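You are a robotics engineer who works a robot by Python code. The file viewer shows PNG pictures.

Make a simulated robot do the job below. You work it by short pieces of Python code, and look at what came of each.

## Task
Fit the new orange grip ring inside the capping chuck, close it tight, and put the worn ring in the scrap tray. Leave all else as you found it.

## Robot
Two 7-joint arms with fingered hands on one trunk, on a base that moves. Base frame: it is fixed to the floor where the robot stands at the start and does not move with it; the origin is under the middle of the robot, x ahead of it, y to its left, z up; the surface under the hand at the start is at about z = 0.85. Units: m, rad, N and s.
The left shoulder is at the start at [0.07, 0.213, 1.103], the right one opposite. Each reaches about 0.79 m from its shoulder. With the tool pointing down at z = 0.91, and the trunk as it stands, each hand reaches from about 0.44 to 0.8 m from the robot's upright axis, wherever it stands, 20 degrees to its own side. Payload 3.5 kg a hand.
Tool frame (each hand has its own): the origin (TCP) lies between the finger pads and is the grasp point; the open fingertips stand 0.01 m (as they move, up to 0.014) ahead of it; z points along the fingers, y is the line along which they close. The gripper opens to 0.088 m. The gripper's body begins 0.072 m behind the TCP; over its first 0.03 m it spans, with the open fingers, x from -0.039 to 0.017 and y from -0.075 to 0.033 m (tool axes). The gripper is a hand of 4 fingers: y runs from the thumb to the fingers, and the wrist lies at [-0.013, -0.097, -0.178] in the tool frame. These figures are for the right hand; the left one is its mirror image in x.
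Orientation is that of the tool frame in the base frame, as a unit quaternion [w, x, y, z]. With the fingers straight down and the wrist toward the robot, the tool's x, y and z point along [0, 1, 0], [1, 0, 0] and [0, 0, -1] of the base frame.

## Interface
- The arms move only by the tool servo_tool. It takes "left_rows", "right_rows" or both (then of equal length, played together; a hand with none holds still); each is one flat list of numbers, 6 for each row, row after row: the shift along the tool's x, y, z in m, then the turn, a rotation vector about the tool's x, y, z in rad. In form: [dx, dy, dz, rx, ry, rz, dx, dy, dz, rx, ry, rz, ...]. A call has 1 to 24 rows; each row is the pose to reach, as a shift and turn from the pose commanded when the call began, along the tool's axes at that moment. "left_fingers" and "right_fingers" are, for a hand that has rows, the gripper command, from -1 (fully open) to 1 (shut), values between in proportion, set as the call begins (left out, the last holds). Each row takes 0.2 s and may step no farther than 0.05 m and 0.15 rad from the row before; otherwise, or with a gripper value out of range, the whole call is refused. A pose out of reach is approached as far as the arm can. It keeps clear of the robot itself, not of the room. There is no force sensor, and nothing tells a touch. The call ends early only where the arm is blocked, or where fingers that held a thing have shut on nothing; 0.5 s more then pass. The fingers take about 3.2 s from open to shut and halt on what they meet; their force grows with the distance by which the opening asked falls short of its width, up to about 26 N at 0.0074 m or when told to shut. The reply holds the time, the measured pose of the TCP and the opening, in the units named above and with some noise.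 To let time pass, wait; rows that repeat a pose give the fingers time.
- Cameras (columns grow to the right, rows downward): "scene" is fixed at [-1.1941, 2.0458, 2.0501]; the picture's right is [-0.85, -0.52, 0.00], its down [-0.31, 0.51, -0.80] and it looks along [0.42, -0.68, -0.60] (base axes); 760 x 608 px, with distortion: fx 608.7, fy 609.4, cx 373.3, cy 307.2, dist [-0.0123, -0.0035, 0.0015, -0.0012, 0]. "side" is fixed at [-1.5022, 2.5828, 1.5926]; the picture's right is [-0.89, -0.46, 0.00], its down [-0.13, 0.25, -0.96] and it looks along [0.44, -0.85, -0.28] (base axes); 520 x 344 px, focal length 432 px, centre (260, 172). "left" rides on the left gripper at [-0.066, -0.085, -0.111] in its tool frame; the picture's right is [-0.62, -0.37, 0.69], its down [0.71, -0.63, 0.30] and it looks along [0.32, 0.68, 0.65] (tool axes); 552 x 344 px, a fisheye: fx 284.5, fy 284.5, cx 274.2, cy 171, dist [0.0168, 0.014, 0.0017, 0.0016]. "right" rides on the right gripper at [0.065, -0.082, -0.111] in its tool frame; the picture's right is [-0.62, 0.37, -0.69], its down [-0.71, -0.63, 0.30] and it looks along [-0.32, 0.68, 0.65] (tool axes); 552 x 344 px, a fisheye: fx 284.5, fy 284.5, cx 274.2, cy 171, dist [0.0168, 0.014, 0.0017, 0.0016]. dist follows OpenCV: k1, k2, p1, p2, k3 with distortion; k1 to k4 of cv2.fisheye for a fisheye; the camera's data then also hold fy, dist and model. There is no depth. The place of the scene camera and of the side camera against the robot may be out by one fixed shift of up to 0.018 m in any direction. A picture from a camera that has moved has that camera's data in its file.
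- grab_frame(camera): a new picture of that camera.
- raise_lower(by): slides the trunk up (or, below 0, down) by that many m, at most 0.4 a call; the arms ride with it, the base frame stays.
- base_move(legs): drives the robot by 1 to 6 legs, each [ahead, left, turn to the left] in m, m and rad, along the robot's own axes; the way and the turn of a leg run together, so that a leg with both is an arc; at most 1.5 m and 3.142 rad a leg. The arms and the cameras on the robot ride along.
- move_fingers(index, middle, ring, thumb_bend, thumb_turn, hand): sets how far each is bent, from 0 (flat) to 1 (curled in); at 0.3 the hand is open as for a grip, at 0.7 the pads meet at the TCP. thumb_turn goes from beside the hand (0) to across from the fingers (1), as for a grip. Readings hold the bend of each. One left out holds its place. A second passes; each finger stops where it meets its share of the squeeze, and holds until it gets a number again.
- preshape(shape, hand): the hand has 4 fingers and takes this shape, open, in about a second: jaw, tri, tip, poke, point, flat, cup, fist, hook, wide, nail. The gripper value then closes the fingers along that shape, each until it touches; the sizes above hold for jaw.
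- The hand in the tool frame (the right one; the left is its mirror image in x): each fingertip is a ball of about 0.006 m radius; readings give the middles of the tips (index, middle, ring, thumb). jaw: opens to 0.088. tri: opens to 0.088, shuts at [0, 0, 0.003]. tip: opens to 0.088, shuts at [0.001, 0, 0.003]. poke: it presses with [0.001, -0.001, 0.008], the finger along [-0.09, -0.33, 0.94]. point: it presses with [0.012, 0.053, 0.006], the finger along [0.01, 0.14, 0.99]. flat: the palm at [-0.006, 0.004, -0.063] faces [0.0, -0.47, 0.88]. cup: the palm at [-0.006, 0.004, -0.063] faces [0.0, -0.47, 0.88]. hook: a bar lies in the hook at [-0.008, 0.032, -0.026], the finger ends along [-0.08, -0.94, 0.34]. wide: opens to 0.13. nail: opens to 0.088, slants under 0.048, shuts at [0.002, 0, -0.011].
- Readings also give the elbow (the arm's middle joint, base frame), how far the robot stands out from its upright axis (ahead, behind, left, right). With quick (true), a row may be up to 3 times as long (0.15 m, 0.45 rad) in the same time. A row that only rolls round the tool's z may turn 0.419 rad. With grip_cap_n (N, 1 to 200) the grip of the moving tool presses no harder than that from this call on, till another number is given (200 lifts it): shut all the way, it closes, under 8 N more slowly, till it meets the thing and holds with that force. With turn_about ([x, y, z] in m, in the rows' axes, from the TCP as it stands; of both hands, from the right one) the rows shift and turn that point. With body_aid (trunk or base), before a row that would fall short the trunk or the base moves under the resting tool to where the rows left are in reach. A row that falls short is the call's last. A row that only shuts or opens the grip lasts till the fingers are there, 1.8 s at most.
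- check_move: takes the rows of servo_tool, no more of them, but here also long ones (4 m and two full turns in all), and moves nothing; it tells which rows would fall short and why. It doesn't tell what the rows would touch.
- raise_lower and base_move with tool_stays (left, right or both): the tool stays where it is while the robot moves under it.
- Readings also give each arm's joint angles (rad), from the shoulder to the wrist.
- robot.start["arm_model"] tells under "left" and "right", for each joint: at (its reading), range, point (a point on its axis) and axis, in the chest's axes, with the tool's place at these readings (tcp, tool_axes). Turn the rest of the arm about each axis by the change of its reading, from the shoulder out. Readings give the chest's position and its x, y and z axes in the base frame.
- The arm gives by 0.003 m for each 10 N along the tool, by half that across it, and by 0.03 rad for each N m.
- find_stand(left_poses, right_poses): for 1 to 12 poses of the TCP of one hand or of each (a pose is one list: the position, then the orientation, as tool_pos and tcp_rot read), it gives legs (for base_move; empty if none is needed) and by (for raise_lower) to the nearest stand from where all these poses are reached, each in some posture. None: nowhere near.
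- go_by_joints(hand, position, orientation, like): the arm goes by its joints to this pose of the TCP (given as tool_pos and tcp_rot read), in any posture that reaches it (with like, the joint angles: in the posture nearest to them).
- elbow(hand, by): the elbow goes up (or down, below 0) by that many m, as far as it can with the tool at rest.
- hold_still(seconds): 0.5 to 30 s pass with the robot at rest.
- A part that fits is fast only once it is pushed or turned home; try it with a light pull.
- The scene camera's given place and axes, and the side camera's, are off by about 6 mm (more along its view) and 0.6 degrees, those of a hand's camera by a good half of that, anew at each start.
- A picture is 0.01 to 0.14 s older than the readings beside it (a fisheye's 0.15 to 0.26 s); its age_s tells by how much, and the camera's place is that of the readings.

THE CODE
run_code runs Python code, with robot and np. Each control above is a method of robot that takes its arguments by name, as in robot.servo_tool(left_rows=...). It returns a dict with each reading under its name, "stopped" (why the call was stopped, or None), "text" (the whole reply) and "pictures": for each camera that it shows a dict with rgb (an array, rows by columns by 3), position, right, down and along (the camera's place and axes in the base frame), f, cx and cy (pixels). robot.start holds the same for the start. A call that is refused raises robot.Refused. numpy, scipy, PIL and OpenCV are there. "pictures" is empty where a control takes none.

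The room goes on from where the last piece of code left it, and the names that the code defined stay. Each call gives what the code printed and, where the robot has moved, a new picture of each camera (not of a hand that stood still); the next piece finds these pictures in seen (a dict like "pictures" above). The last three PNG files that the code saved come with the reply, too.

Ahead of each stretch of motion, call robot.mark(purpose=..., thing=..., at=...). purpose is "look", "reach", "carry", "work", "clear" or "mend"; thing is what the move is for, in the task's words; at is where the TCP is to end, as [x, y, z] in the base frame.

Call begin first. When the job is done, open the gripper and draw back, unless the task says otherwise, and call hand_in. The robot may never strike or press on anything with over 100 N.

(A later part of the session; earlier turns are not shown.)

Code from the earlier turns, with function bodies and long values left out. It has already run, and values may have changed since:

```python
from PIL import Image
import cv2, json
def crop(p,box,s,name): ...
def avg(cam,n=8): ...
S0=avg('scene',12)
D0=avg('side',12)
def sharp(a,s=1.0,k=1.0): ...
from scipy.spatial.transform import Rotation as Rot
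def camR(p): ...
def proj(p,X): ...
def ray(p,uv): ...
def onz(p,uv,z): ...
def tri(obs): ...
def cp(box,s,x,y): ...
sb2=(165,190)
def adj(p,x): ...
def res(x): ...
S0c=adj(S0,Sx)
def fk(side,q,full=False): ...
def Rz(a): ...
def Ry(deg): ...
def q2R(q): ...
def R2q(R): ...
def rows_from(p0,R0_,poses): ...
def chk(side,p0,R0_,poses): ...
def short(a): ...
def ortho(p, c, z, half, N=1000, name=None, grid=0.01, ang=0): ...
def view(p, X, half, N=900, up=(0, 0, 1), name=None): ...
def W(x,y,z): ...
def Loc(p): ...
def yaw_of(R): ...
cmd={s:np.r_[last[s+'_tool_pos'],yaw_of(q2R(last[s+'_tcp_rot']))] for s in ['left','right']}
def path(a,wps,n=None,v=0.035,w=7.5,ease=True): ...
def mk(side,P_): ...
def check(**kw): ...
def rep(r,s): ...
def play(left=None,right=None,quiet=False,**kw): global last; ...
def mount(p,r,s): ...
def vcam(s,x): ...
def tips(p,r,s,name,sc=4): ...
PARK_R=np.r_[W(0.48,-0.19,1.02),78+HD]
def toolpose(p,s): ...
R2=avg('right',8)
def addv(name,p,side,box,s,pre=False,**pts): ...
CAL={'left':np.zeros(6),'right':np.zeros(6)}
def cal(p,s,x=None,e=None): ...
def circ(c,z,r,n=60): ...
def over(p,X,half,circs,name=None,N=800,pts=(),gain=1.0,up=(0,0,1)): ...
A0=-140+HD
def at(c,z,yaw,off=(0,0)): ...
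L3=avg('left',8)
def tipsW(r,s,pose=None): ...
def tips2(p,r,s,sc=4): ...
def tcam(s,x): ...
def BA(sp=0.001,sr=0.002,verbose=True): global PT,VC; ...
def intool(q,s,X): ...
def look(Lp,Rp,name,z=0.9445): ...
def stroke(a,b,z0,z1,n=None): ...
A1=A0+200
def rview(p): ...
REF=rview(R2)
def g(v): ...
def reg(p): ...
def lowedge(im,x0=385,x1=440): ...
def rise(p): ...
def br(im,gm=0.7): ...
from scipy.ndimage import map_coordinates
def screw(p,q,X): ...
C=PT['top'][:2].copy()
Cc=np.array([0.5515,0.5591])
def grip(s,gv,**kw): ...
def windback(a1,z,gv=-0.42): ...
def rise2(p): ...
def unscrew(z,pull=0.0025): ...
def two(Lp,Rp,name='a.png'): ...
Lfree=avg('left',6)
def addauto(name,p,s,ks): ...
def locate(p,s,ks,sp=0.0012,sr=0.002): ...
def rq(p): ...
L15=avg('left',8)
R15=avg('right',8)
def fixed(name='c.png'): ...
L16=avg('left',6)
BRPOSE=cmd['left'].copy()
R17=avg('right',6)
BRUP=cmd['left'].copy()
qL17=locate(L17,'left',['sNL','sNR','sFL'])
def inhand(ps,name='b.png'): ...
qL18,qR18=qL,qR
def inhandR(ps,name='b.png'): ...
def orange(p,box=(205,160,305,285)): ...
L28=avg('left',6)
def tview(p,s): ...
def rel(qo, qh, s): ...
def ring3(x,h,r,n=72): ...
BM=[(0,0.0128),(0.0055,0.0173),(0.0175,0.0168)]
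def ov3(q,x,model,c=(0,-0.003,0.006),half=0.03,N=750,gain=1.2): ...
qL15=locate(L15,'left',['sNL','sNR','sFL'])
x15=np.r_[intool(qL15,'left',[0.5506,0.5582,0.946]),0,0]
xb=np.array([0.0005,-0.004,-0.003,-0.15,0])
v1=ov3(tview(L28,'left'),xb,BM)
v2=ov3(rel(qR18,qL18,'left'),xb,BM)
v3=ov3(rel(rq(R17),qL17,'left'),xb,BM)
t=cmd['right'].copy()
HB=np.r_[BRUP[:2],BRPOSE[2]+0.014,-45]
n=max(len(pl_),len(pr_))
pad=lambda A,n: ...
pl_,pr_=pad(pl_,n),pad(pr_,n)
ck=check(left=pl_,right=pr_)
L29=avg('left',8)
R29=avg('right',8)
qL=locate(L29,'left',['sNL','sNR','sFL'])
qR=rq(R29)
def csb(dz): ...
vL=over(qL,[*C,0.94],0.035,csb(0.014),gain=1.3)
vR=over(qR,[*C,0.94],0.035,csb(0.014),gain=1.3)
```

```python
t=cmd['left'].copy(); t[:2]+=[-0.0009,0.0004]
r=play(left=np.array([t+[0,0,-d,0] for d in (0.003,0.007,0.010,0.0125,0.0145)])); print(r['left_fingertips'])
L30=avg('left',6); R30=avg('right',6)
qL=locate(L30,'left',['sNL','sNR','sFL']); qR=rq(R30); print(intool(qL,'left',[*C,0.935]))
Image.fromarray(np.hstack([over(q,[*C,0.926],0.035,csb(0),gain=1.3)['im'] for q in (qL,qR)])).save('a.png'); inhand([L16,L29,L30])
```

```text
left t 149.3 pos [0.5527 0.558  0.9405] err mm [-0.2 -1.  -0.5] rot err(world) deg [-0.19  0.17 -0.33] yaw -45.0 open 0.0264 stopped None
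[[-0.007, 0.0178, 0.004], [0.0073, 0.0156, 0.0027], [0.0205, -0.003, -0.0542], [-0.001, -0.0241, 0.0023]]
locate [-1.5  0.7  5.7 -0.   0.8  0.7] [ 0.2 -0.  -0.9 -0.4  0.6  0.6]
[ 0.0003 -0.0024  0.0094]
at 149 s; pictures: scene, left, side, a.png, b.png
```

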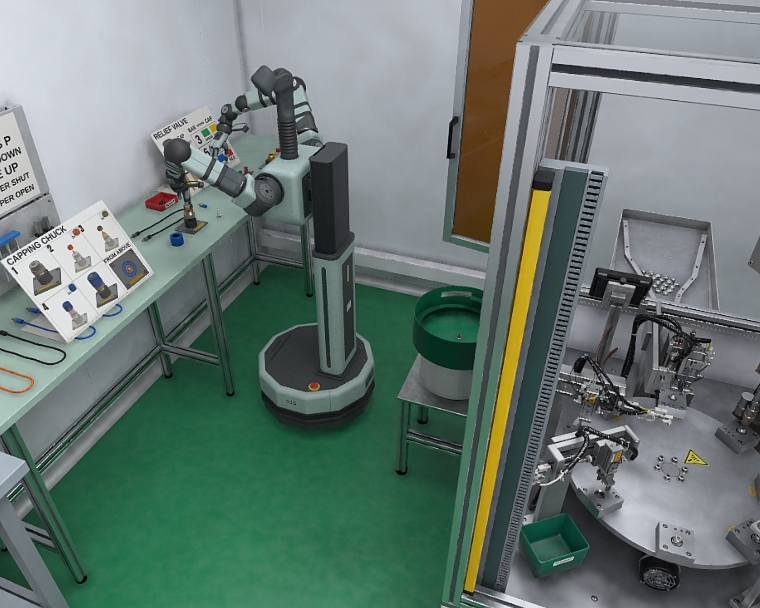

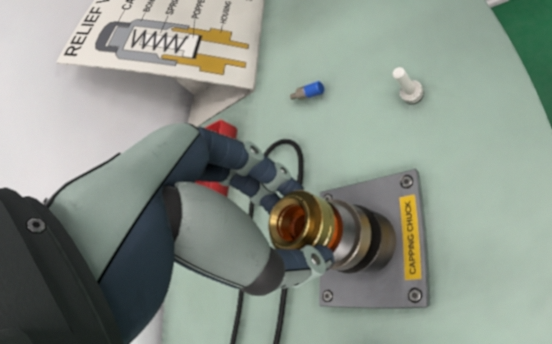

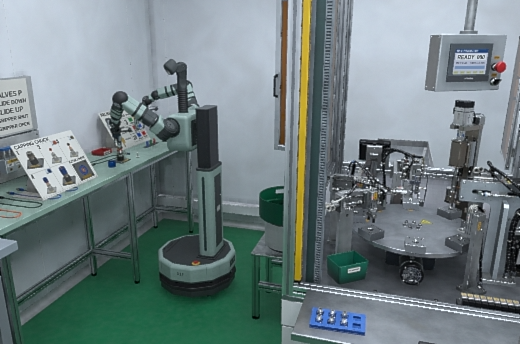

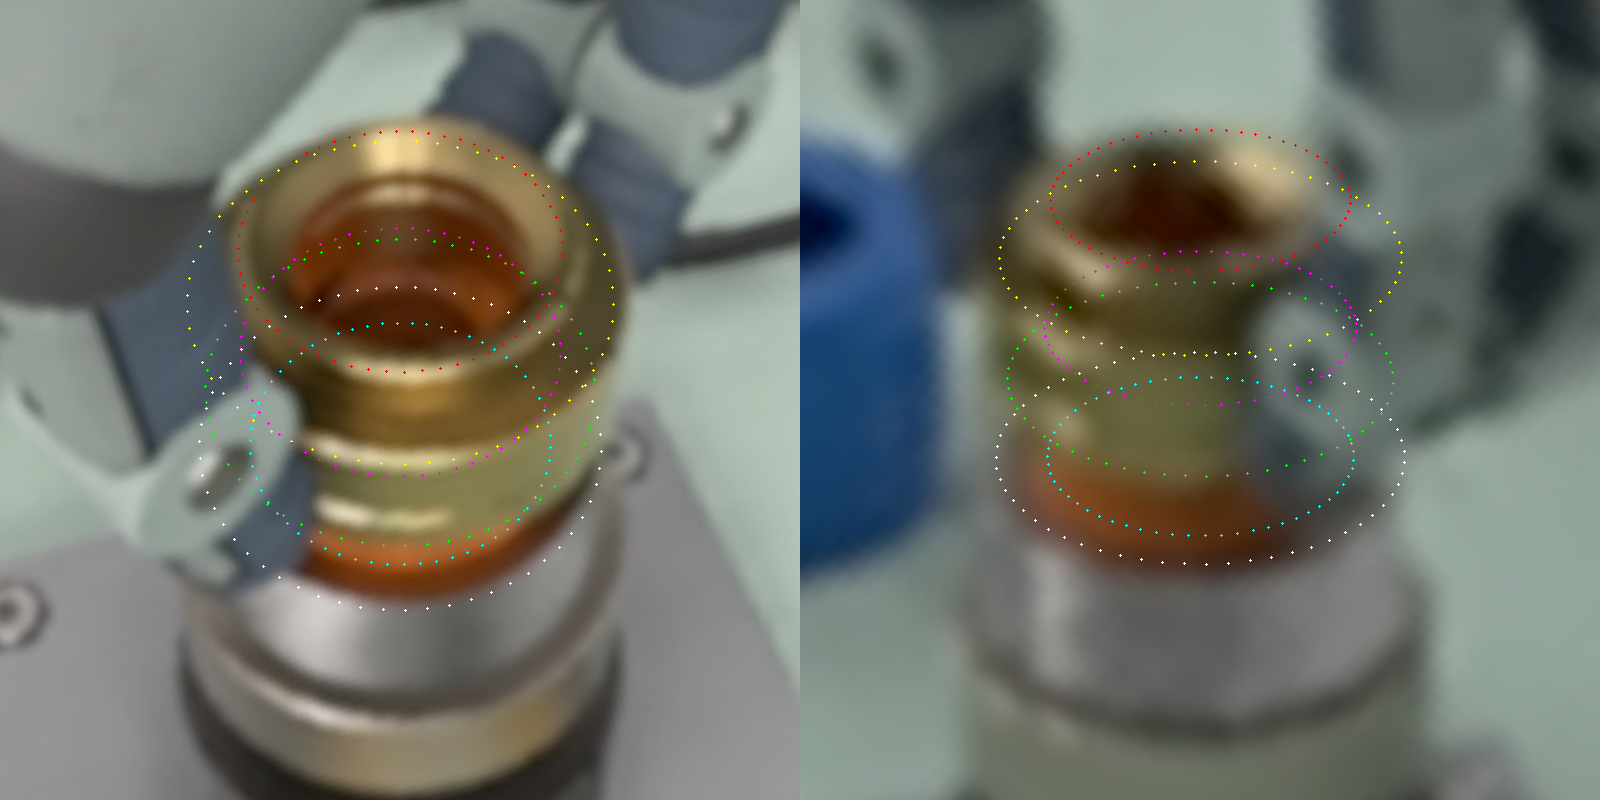

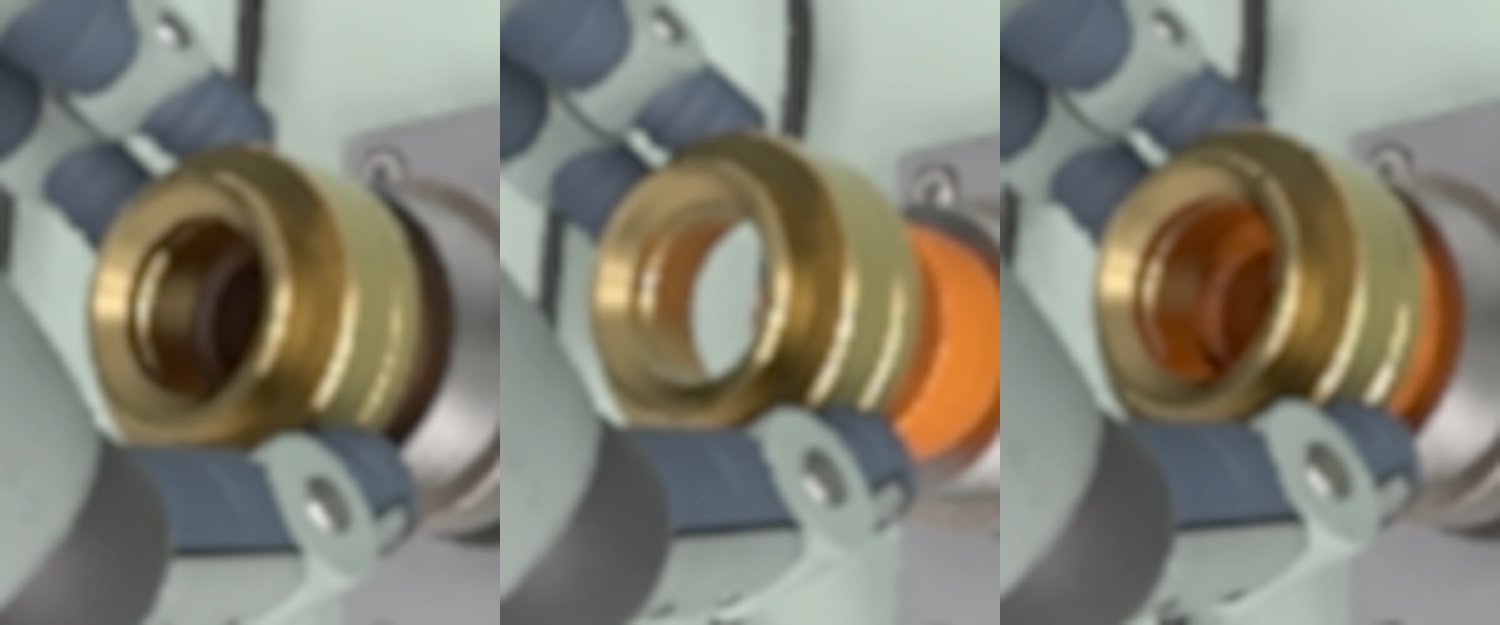

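```python
robot.mark(purpose='clear',thing='brass piece',at=[0.553,0.558,0.975])
grip('left',-0.42)
L31=avg('left',6); R31=avg('right',6)
qL=locate(L31,'left',['sNL','sNR','sFL']); qR=rq(R31); qL31=qL
Image.fromarray(np.hstack([over(q,[*C,0.926],0.035,csb(0),gain=1.3)['im'] for q in (qL,qR)])).save('a.png')
CP=np.array([0.502,0.682]); cs=[(CP,0.848,0.023),(CP,0.8835,0.022),(CP,0.8835,0.0142)]
v1=over(qL18,[*CP,0.87],0.04,cs,gain=1.3); v2=over(qR18,[*CP,0.87],0.04,cs,gain=1.3)
Image.fromarray(np.hstack([v1['im'],v2['im']])).save('b.png')
```

```text
left t 151.1 pos [0.5527 0.558  0.9405] err mm [-0.2 -1.  -0.5] rot err(world) deg [-0.09  0.21 -0.33] yaw -45.0 open 0.0642 stopped None
   tips [[-0.0085, 0.0365, 0.0044], [0.0076, 0.0366, 0.0022], [0.0217, -0.0057, -0.0476], [0.0001, -0.0376, 0.0027]] [0.41, 0.42, 0.95, 0.41, 0.99]
locate [-1.   0.6  5.6 -0.   1.  -0. ] [ 0.2 -0.2 -0.7 -0.2  0.4  0.6]
at 151 s; pictures: scene, left, side, a.png, b.png
```

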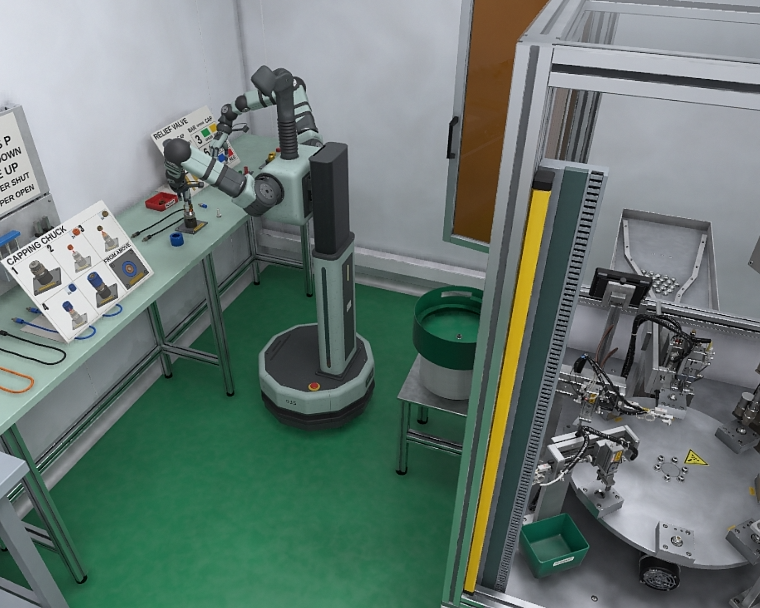

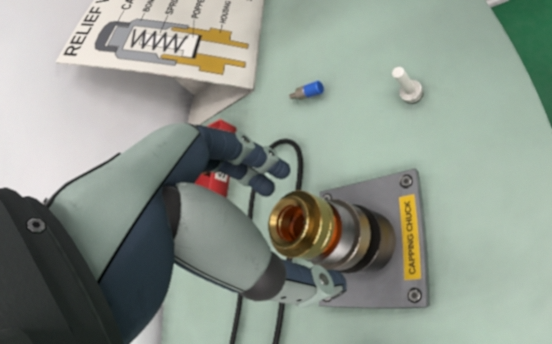

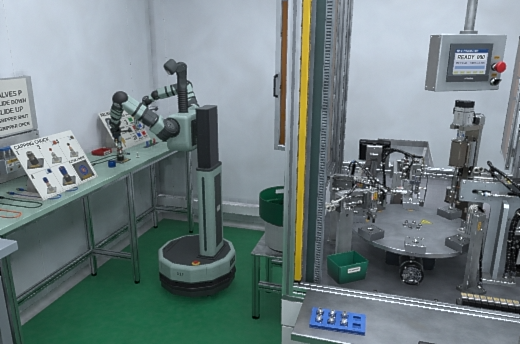

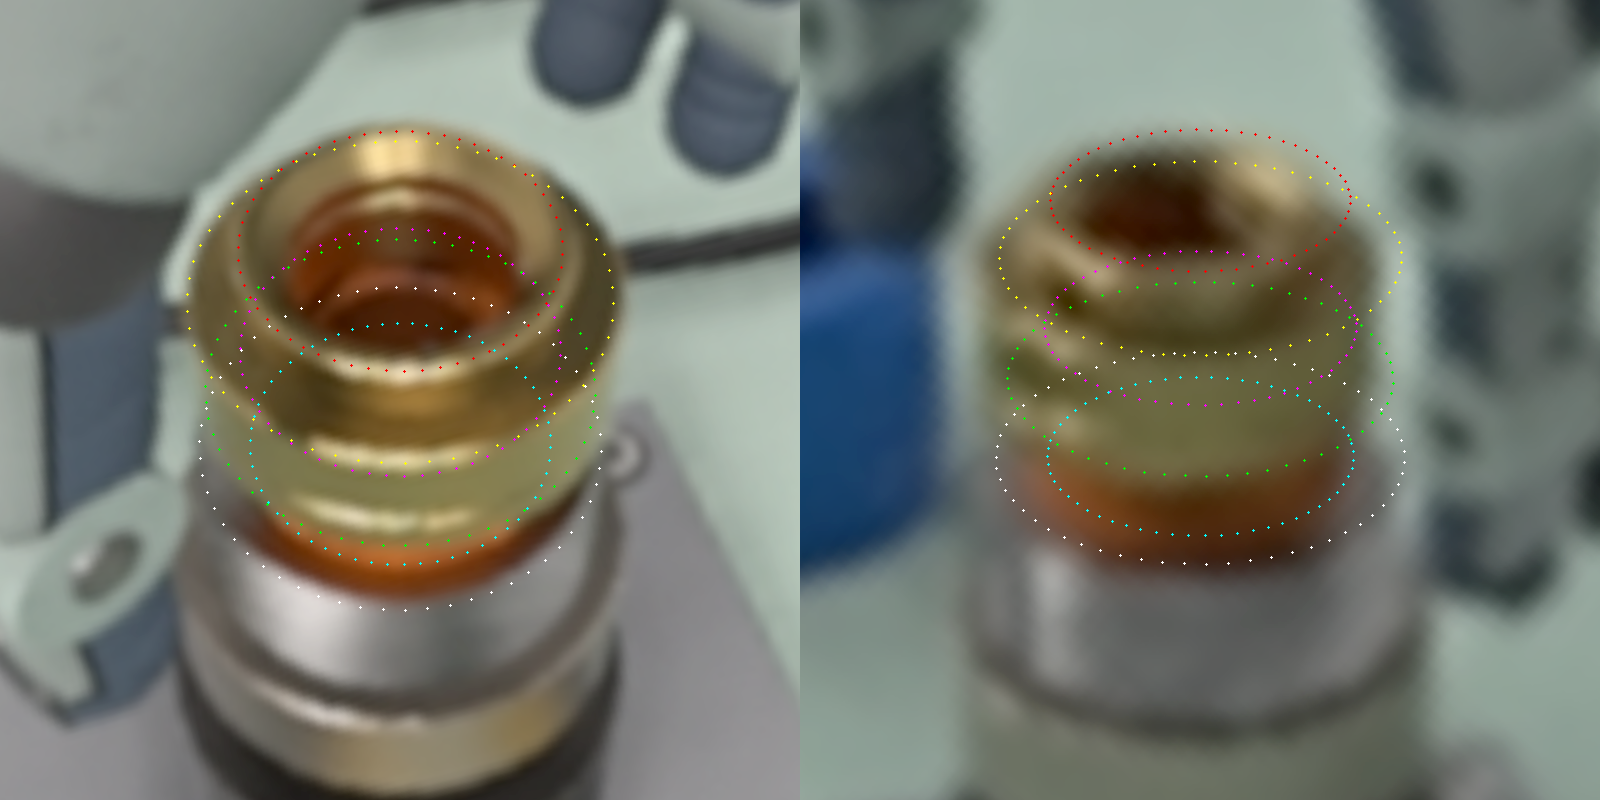

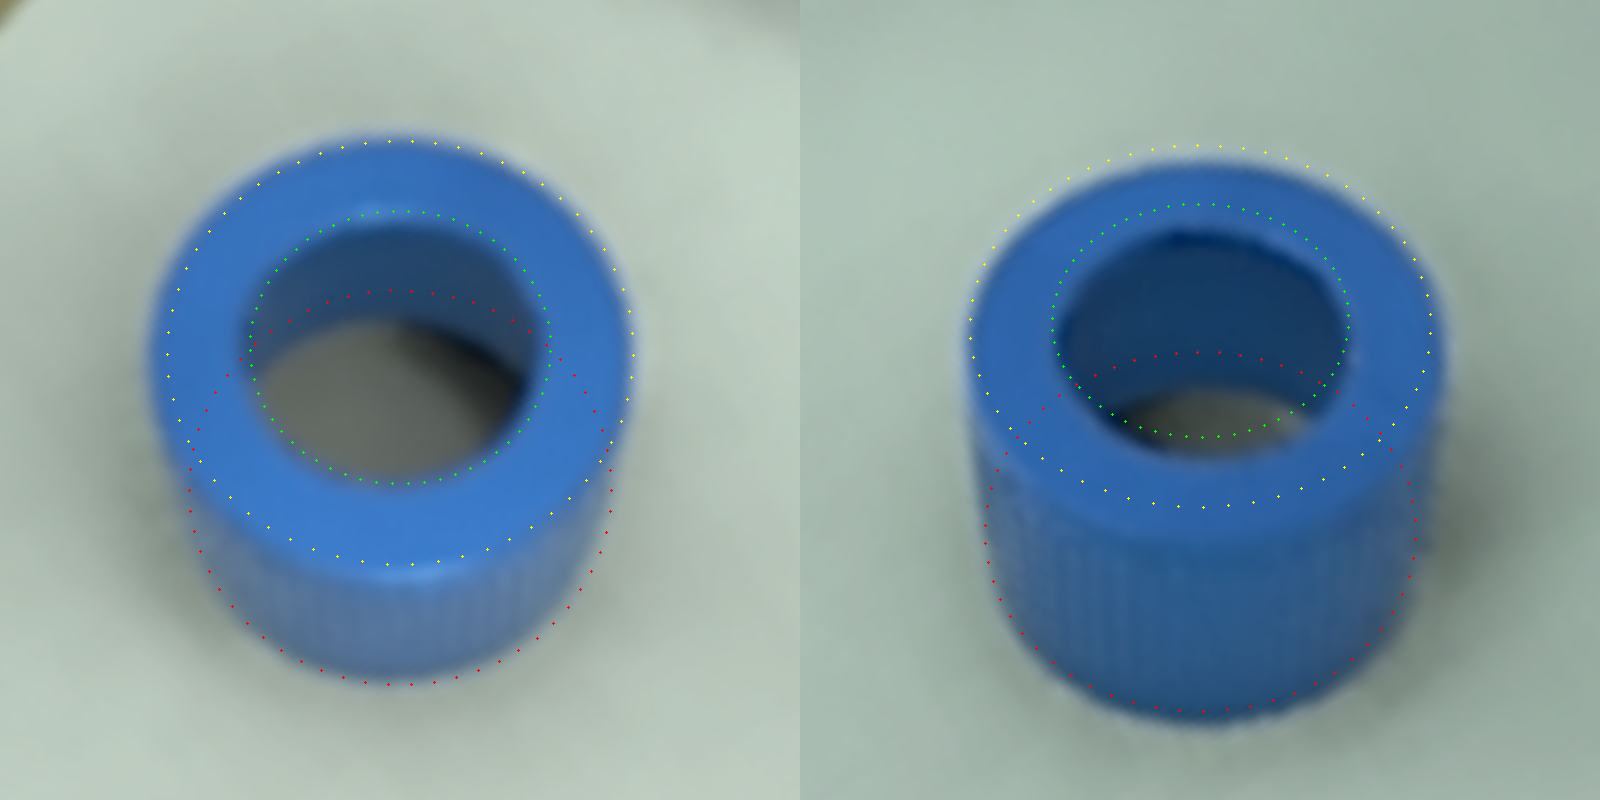

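```python
X,e=tri([(v1,(390,350)),(v2,(405,345))]); print(X,e); CP=X[:2].copy()
t=cmd['left'].copy(); YC=10
tg=at(CP+[0.0005,0.0005],0.873,YC,(0,-0.001))
P_=path(t,[t+[0,0,0.03,0],[0.54,0.59,0.985,-35],np.r_[tg[:2]+[0.002,-0.005],0.935,YC-2],np.r_[tg[:2],0.90,YC],tg],v=0.02)
ck=check(left=P_); print(len(P_),ck)
print(check(left=np.vstack([P_[::2],[tg,tg+[0,0,0.1,30],at(Cc,1.0,A1),at(Cc,0.94,A1),at(Cc,0.94,A1-100),at(Cc,0.94,A0)]])))
robot.mark(purpose='reach',thing='blue cap of the capping chuck',at=[float(CP[0]),float(CP[1]),0.875])
if ck==['every row is in reach']:
    r=play(left=P_)
    L32=avg('left',6); R32=avg('right',6)
    CM=[(0,0.022),(0,0.014),(0.0355,0.023)]
    xc=np.array([0,-0.002,-0.0095,0,0])
    Image.fromarray(np.hstack([ov3(tview(p,'left'),xc,CM,half=0.04)['im'] for p in (L3,L32)])).save('a.png')
```

```text
[0.5029 0.6817 0.8793] [0.0006, 0.0006]
14 ['every row is in reach']
['every row is in reach']
Traceback (most recent call last):
  File "code59", line 10, in <module>
    r=play(left=P_)
  File "code10", line 35, in play
    r=robot.servo_tool(**kw); last=r
Refused: row 7 steps farther than a row can; nothing moved
at 151 s; pictures: scene, side
```

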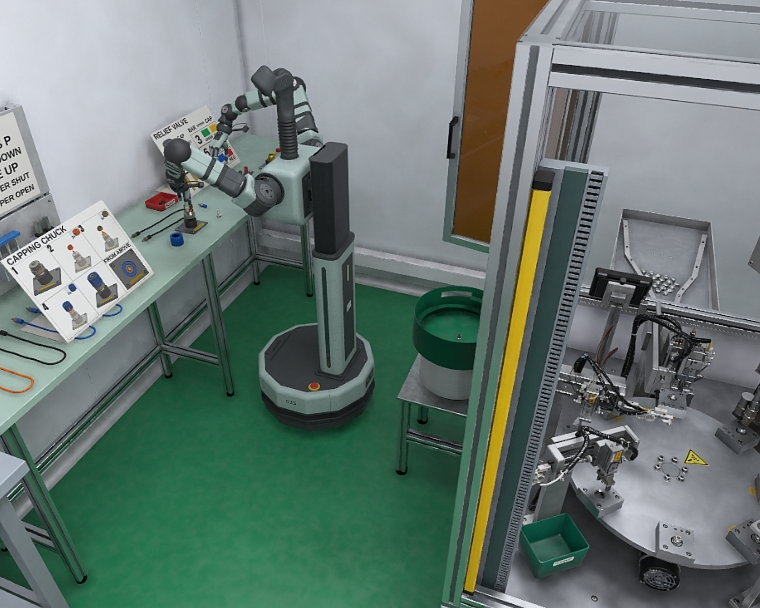

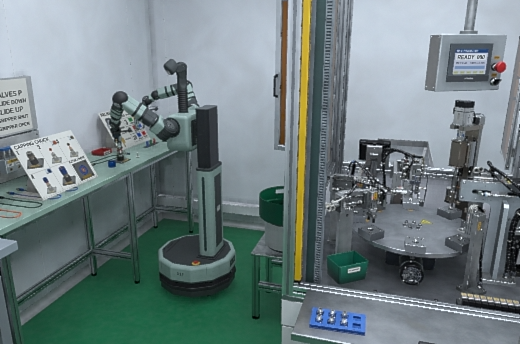

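```python
P_=path(t,[t+[0,0,0.03,0],[0.54,0.59,0.985,-35],np.r_[tg[:2]+[0.002,-0.005],0.935,YC-2],np.r_[tg[:2],0.90,YC],tg],v=0.02,w=6)
ck=check(left=P_); print(len(P_),ck,np.abs(np.diff(P_[:,3])).max())
if ck==['every row is in reach']:
    r=play(left=P_)
    L32=avg('left',6); R32=avg('right',6)
    CM=[(0,0.022),(0,0.014),(0.0355,0.023)]
    xc=np.array([0.0009,-0.0029,-0.0114,0,0])
    Image.fromarray(np.hstack([ov3(tview(p,'left'),xc,CM,half=0.04)['im'] for p in (L3,L32)])).save('a.png')
    over(rq(R32),[*C,0.91],0.06,csb(0)+[(CP,0.8835,0.022)],'b.png',gain=1.3);
```

```text
15 ['every row is in reach'] 7.270407139399287
left t 154.6 pos [0.5036 0.6804 0.8759] err mm [-0.8 -2.   2.9] rot err(world) deg [-0.18  0.15 -0.18] yaw 10.0 open 0.0642 stopped None
at 155 s; pictures: scene, left, side, a.png, b.png
```

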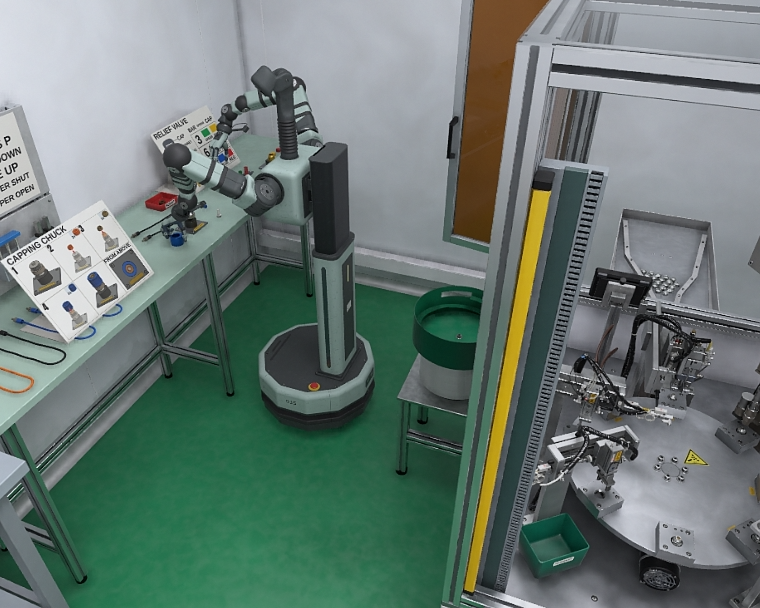

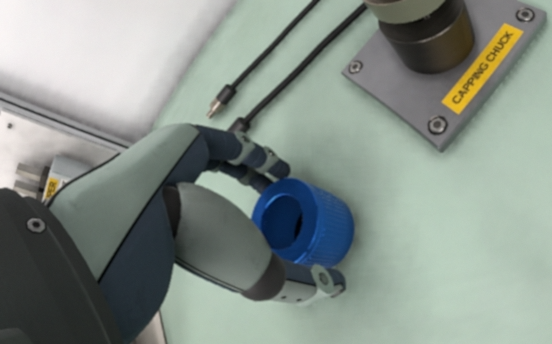

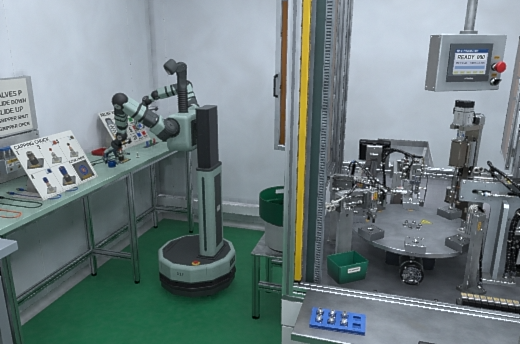

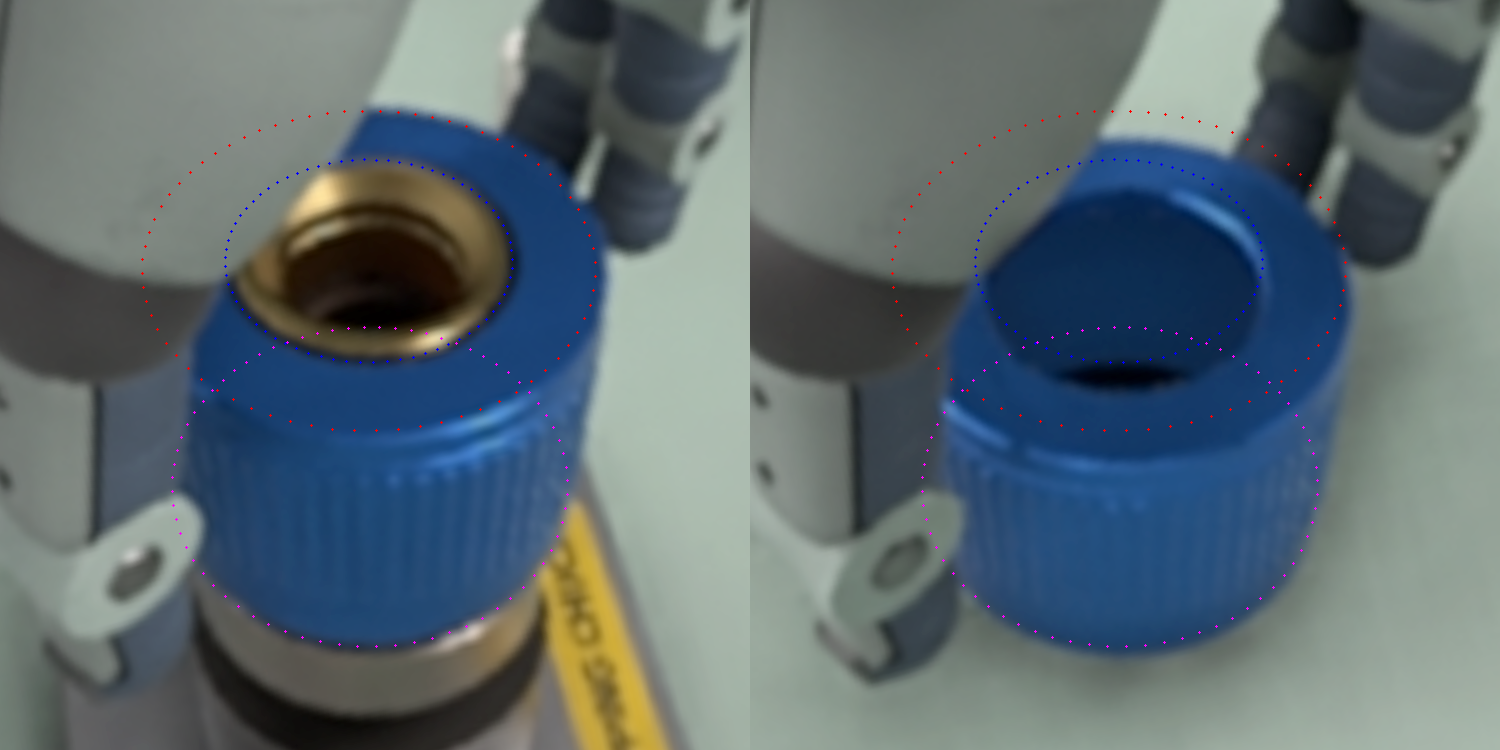

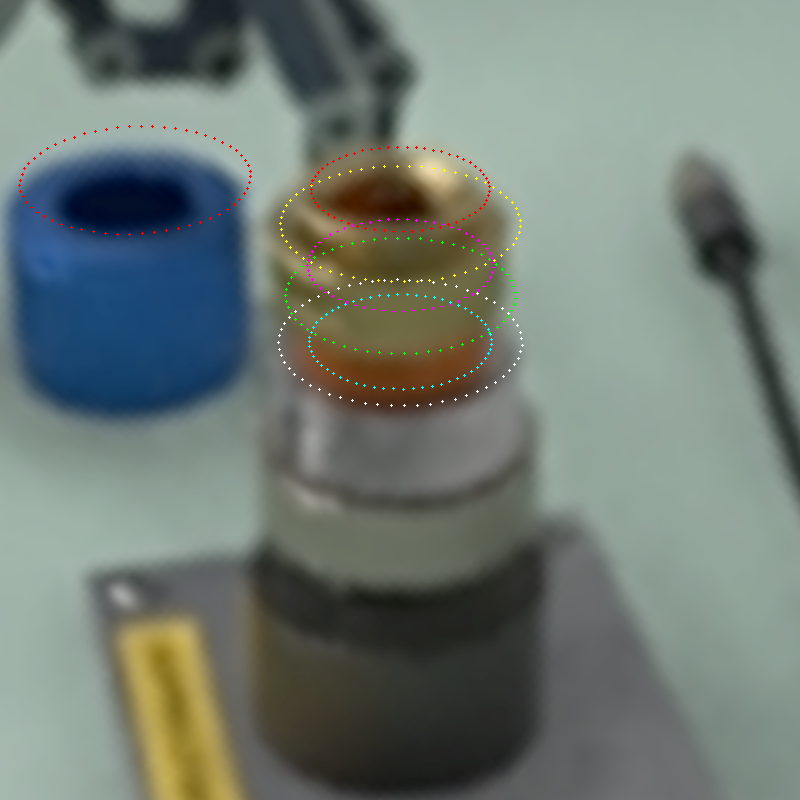

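```python
t=cmd['left'].copy(); t[2]-=0.0033
r=play(left=np.array([t]*9),left_fingers=1.0,grip_cap_n=200); print(r['left_fingertips'])
L33=avg('left',4)
if 0.026<r['left_opening']<0.045:
    robot.mark(purpose='carry',thing='blue cap of the capping chuck',at=[0.551,0.561,0.945])
    HC=at(np.array([0.5512,0.5597]),0.979,A1,(0,-0.0025))
    P_=path(t,[t+[0,0,0.03,0],[0.512,0.66,0.972,28],HC+[-0.006,0.014,0.016,-3],HC],v=0.02,w=6)
    ck=check(left=P_); print(len(P_),ck,np.abs(np.diff(P_[:,3])).max())
    dist=np.linalg.norm(P_[:,:2]-C,axis=1); print(np.c_[dist,P_[:,2]-0.025][4:])
    if ck==['every row is in reach'] and np.all((dist>0.06)|(P_[:,2]-0.025>0.952)):
        r=play(left=P_); print(r['left_fingertips'])
```

```text
left t 156.9 pos [0.5038 0.6798 0.8717] err mm [-0.6 -2.6  2. ] rot err(world) deg [-0.26  0.22 -0.18] yaw 10.0 open 0.0337 stopped None
[[-0.0081, 0.0224, 0.0029], [0.0082, 0.0245, 0.0026], [0.0204, -0.0069, -0.0503], [0.0, -0.028, 0.0032]]
15 ['every row is in reach'] 6.440323121285488
[[0.117  0.9337]
 [0.109  0.946 ]
 [0.1002 0.9518]
 [0.0892 0.9568]
 [0.0765 0.9612]
 [0.0626 0.9647]
 [0.0482 0.9674]
 [0.0339 0.9692]
 [0.0203 0.97  ]
 [0.0077 0.9611]
 [0.0035 0.954 ]]
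left t 161.0 pos [0.5518 0.5597 0.9795] err mm [-0.2 -2.4  0.5] rot err(world) deg [0.06 0.34 0.  ] yaw 70.9 open 0.0316 stopped None
[[-0.0075, 0.0221, 0.0037], [0.0066, 0.0232, 0.0029], [0.0207, -0.0037, -0.0552], [0.0, -0.028, 0.0032]]
at 161 s; pictures: scene, left, side
```

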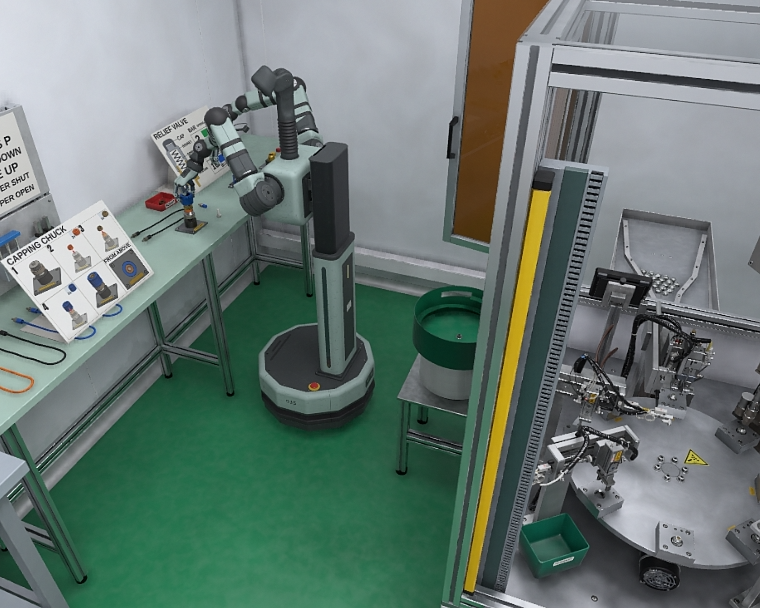

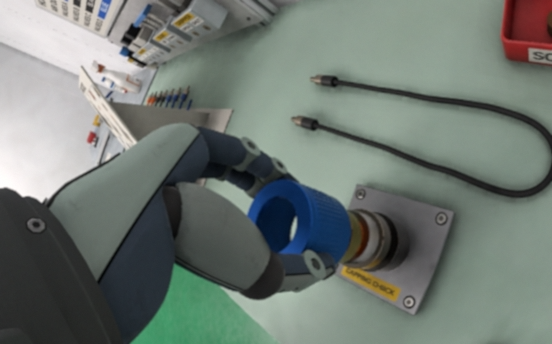

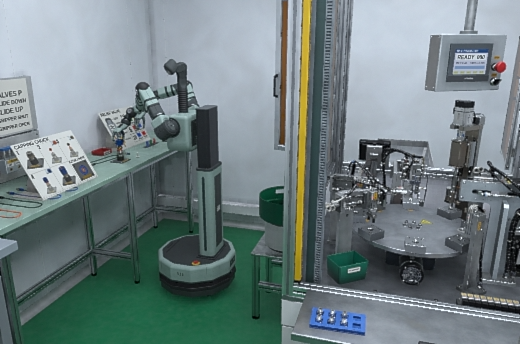

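```python
L34=avg('left',8); R34=avg('right',8)
def rq(p):
    w=reg(p)[1]; q=dict(VC['R2']); q['rgb']=p['rgb']
    rv=(w[0]*REF['down']-w[1]*REF['right'])/REF['f']
    q['right'],q['down'],q['along']=camR(q)@Rot.from_rotvec(-rv).as_matrix().T; return q
qL=locate(L34,'left',['sNR','sFR','sFL']); qR=rq(R34); print(intool(qL,'left',[*C,0.955]))
def csc(zb): return [(C,zb+0.034,0.022),(C,zb+0.034,0.014),(C,zb,0.023),(C,0.9405,0.0173),(C,0.9205,0.018),(C,0.853,0.024)]
vL=over(qL,[*C,0.95],0.05,csc(0.956),gain=1.3); vR=over(qR,[*C,0.955],0.05,csc(0.956),gain=1.3)
Image.fromarray(np.hstack([vL['im'],vR['im']])).save('a.png')
CM=[(0,0.022),(0,0.014),(0.034,0.023)]; xc=np.array([0.0009,-0.0029,-0.0105,0,0])
Image.fromarray(np.hstack([ov3(tview(p,'left'),xc,CM,half=0.04,N=550)['im'] for p in (Lfree,L33,L34)])).save('b.png'); fixed()
```

```text
locate [ 0.2 -0.7  6.  -0.3 -0.9  0.6] [ 0.9  0.2 -0.5 -0.5 -0.5  0.5]
[ 0.0015 -0.0005  0.0253]
at 161 s; pictures: a.png, b.png, c.png
```

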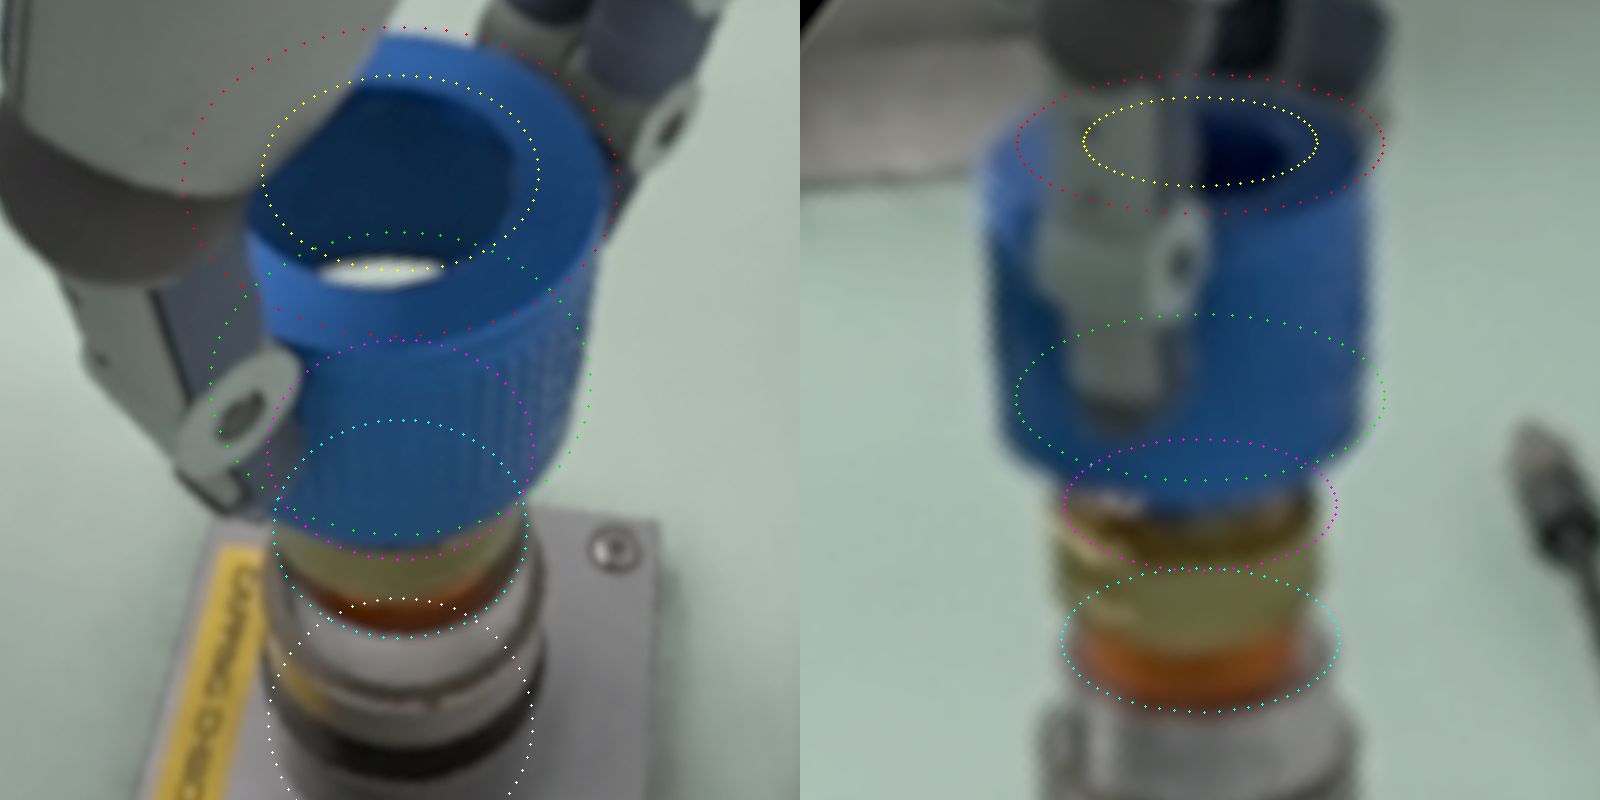

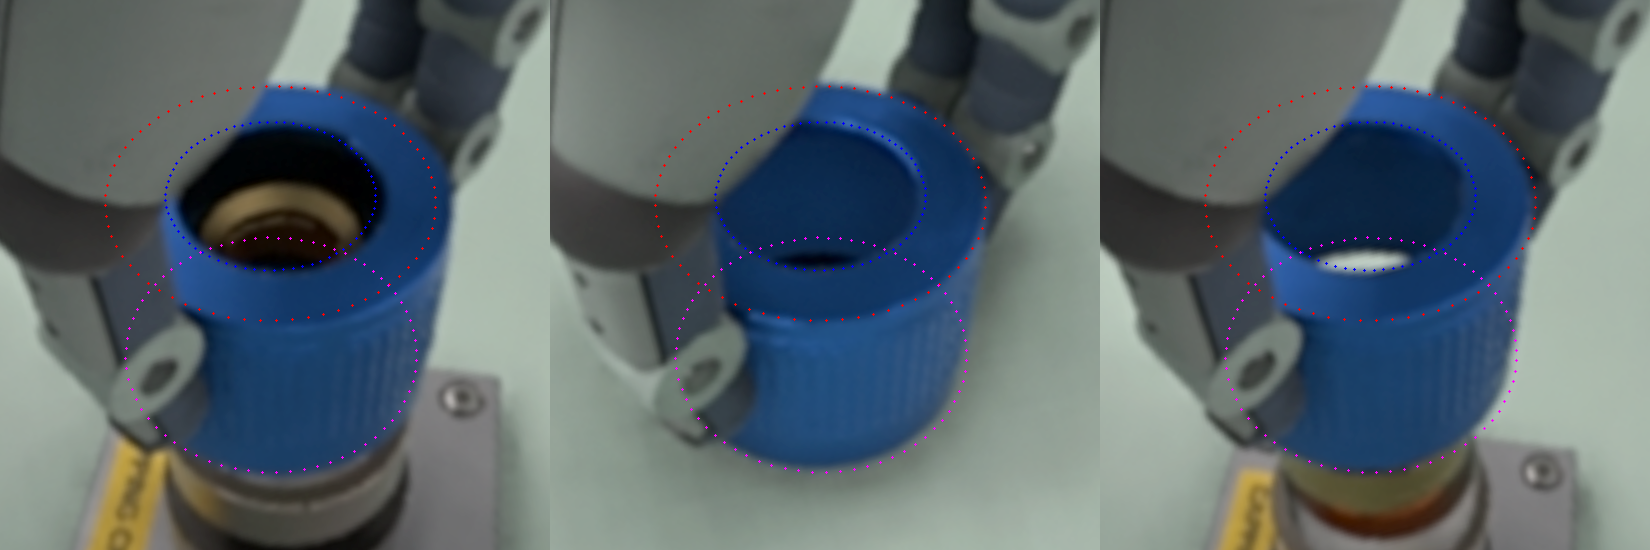

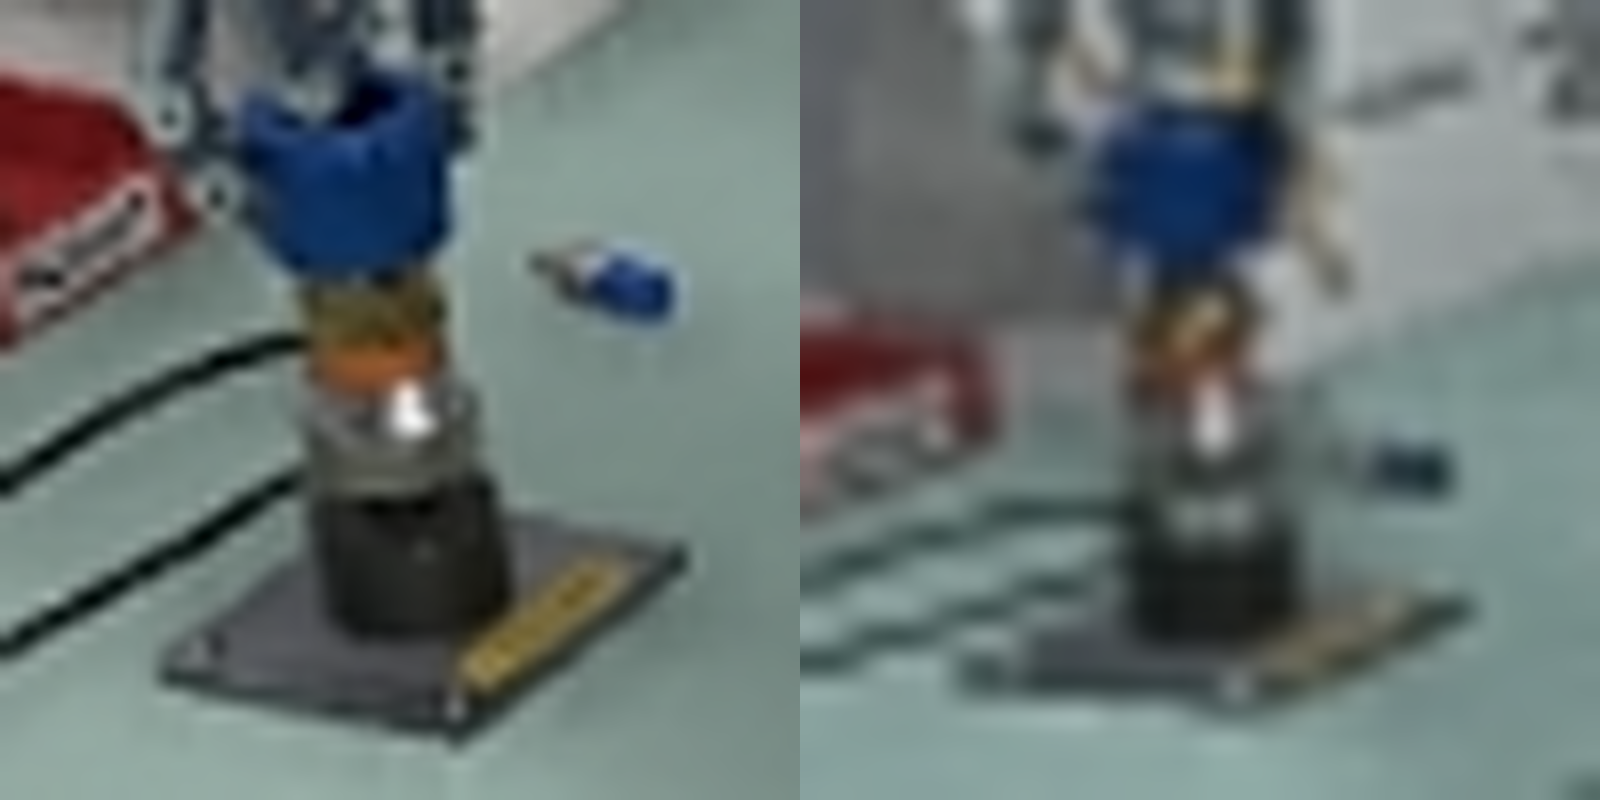

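```python
def aim(p,X,uv):
    q=dict(p); a=ray(p,uv); b=(np.array(X)-p['position']); b/=np.linalg.norm(b)
    q['right'],q['down'],q['along']=camR(p)@Rot.from_rotvec(np.cross(a,b)).as_matrix().T; return q
def prof(q,rgb,zs):
    d=np.array([*C,0])-q['position']; d[2]=0; d/=np.linalg.norm(d); rt=np.cross(d,[0,0,1]); s=np.arange(-0.04,0.0401,0.00025)
    a=rgb.astype(float); B=a[...,2]-0.5*(a[...,0]+a[...,1]); Y=a@[0.3,0.59,0.11]
    f=lambda I: np.mean([map_coordinates(I,proj(q,np.array([*C,z])+s[:,None]*rt)[:,::-1].T,order=1) for z in zs],0)
    return s,f(B),f(Y),rt
def edges(q,rgb,zs):
    s,B,Y,rt=prof(q,rgb,zs); out=[]
    for sg in (-1,1):
        i=np.abs(s*sg-0.015)<0.002; o=np.abs(s*sg-0.032)<0.002; m=(s*sg>0.015)&(s*sg<0.032)
        out.append([round(sg*(15+17*np.mean((V[m]-V[o].mean())/(V[i].mean()-V[o].mean()))),1) for V in (B,Y)])
    return np.array(out).ravel(),rt[:2]
QS=aim(S0c,[*C,0.927],cp(sb2,16,368,300)); QD=aim(D0,[*C,0.927],cp((80,125),12,474,288))
S34=avg('scene',10); D34=avg('side',10)
zs=np.arange(0.918,0.934,0.001)
for n,q,a,b in [('scene',QS,S0,S34),('side',QD,D0,D34)]:
    print(n,edges(q,a['rgb'],zs),edges(q,b['rgb'],zs+0.044))
print('right',edges(VC['R2'],R2['rgb'],zs),edges(qR,R34['rgb'],zs+0.044))
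ims=[]
for q,a,dz in [(QS,S0,0),(QS,S34,0.044),(QD,D0,0),(QD,D34,0.044)]:
    q=dict(q); q['rgb']=a['rgb']; ims.append(over(q,[*C,0.94],0.07,[(C,0.945+dz,0.023),(C,0.91+dz,0.023),(C,0.9,0.0215)],N=700)['im'][:,150:550])
Image.fromarray(np.hstack(ims)).save('a.png')
```

```text
scene (array([-23. , -23.1,  23.8,  24.4]), array([-0.6457, -0.7636])) (array([-21.5, -22.6,  25.3,  27.8]), array([-0.6457, -0.7636]))
side (array([-22.2, -20.3,  22.9,  23.1]), array([-0.7021, -0.712 ])) (array([-21.6, -21.2,  23.4,  27. ]), array([-0.7021, -0.712 ]))
right (array([-21.8, -22.8,  23. ,  23.8]), array([ 0.9996, -0.0276])) (array([-59.6, -28.3,  20.8,  20.7]), array([ 0.9996, -0.0276]))
at 161 s; pictures: a.png
```

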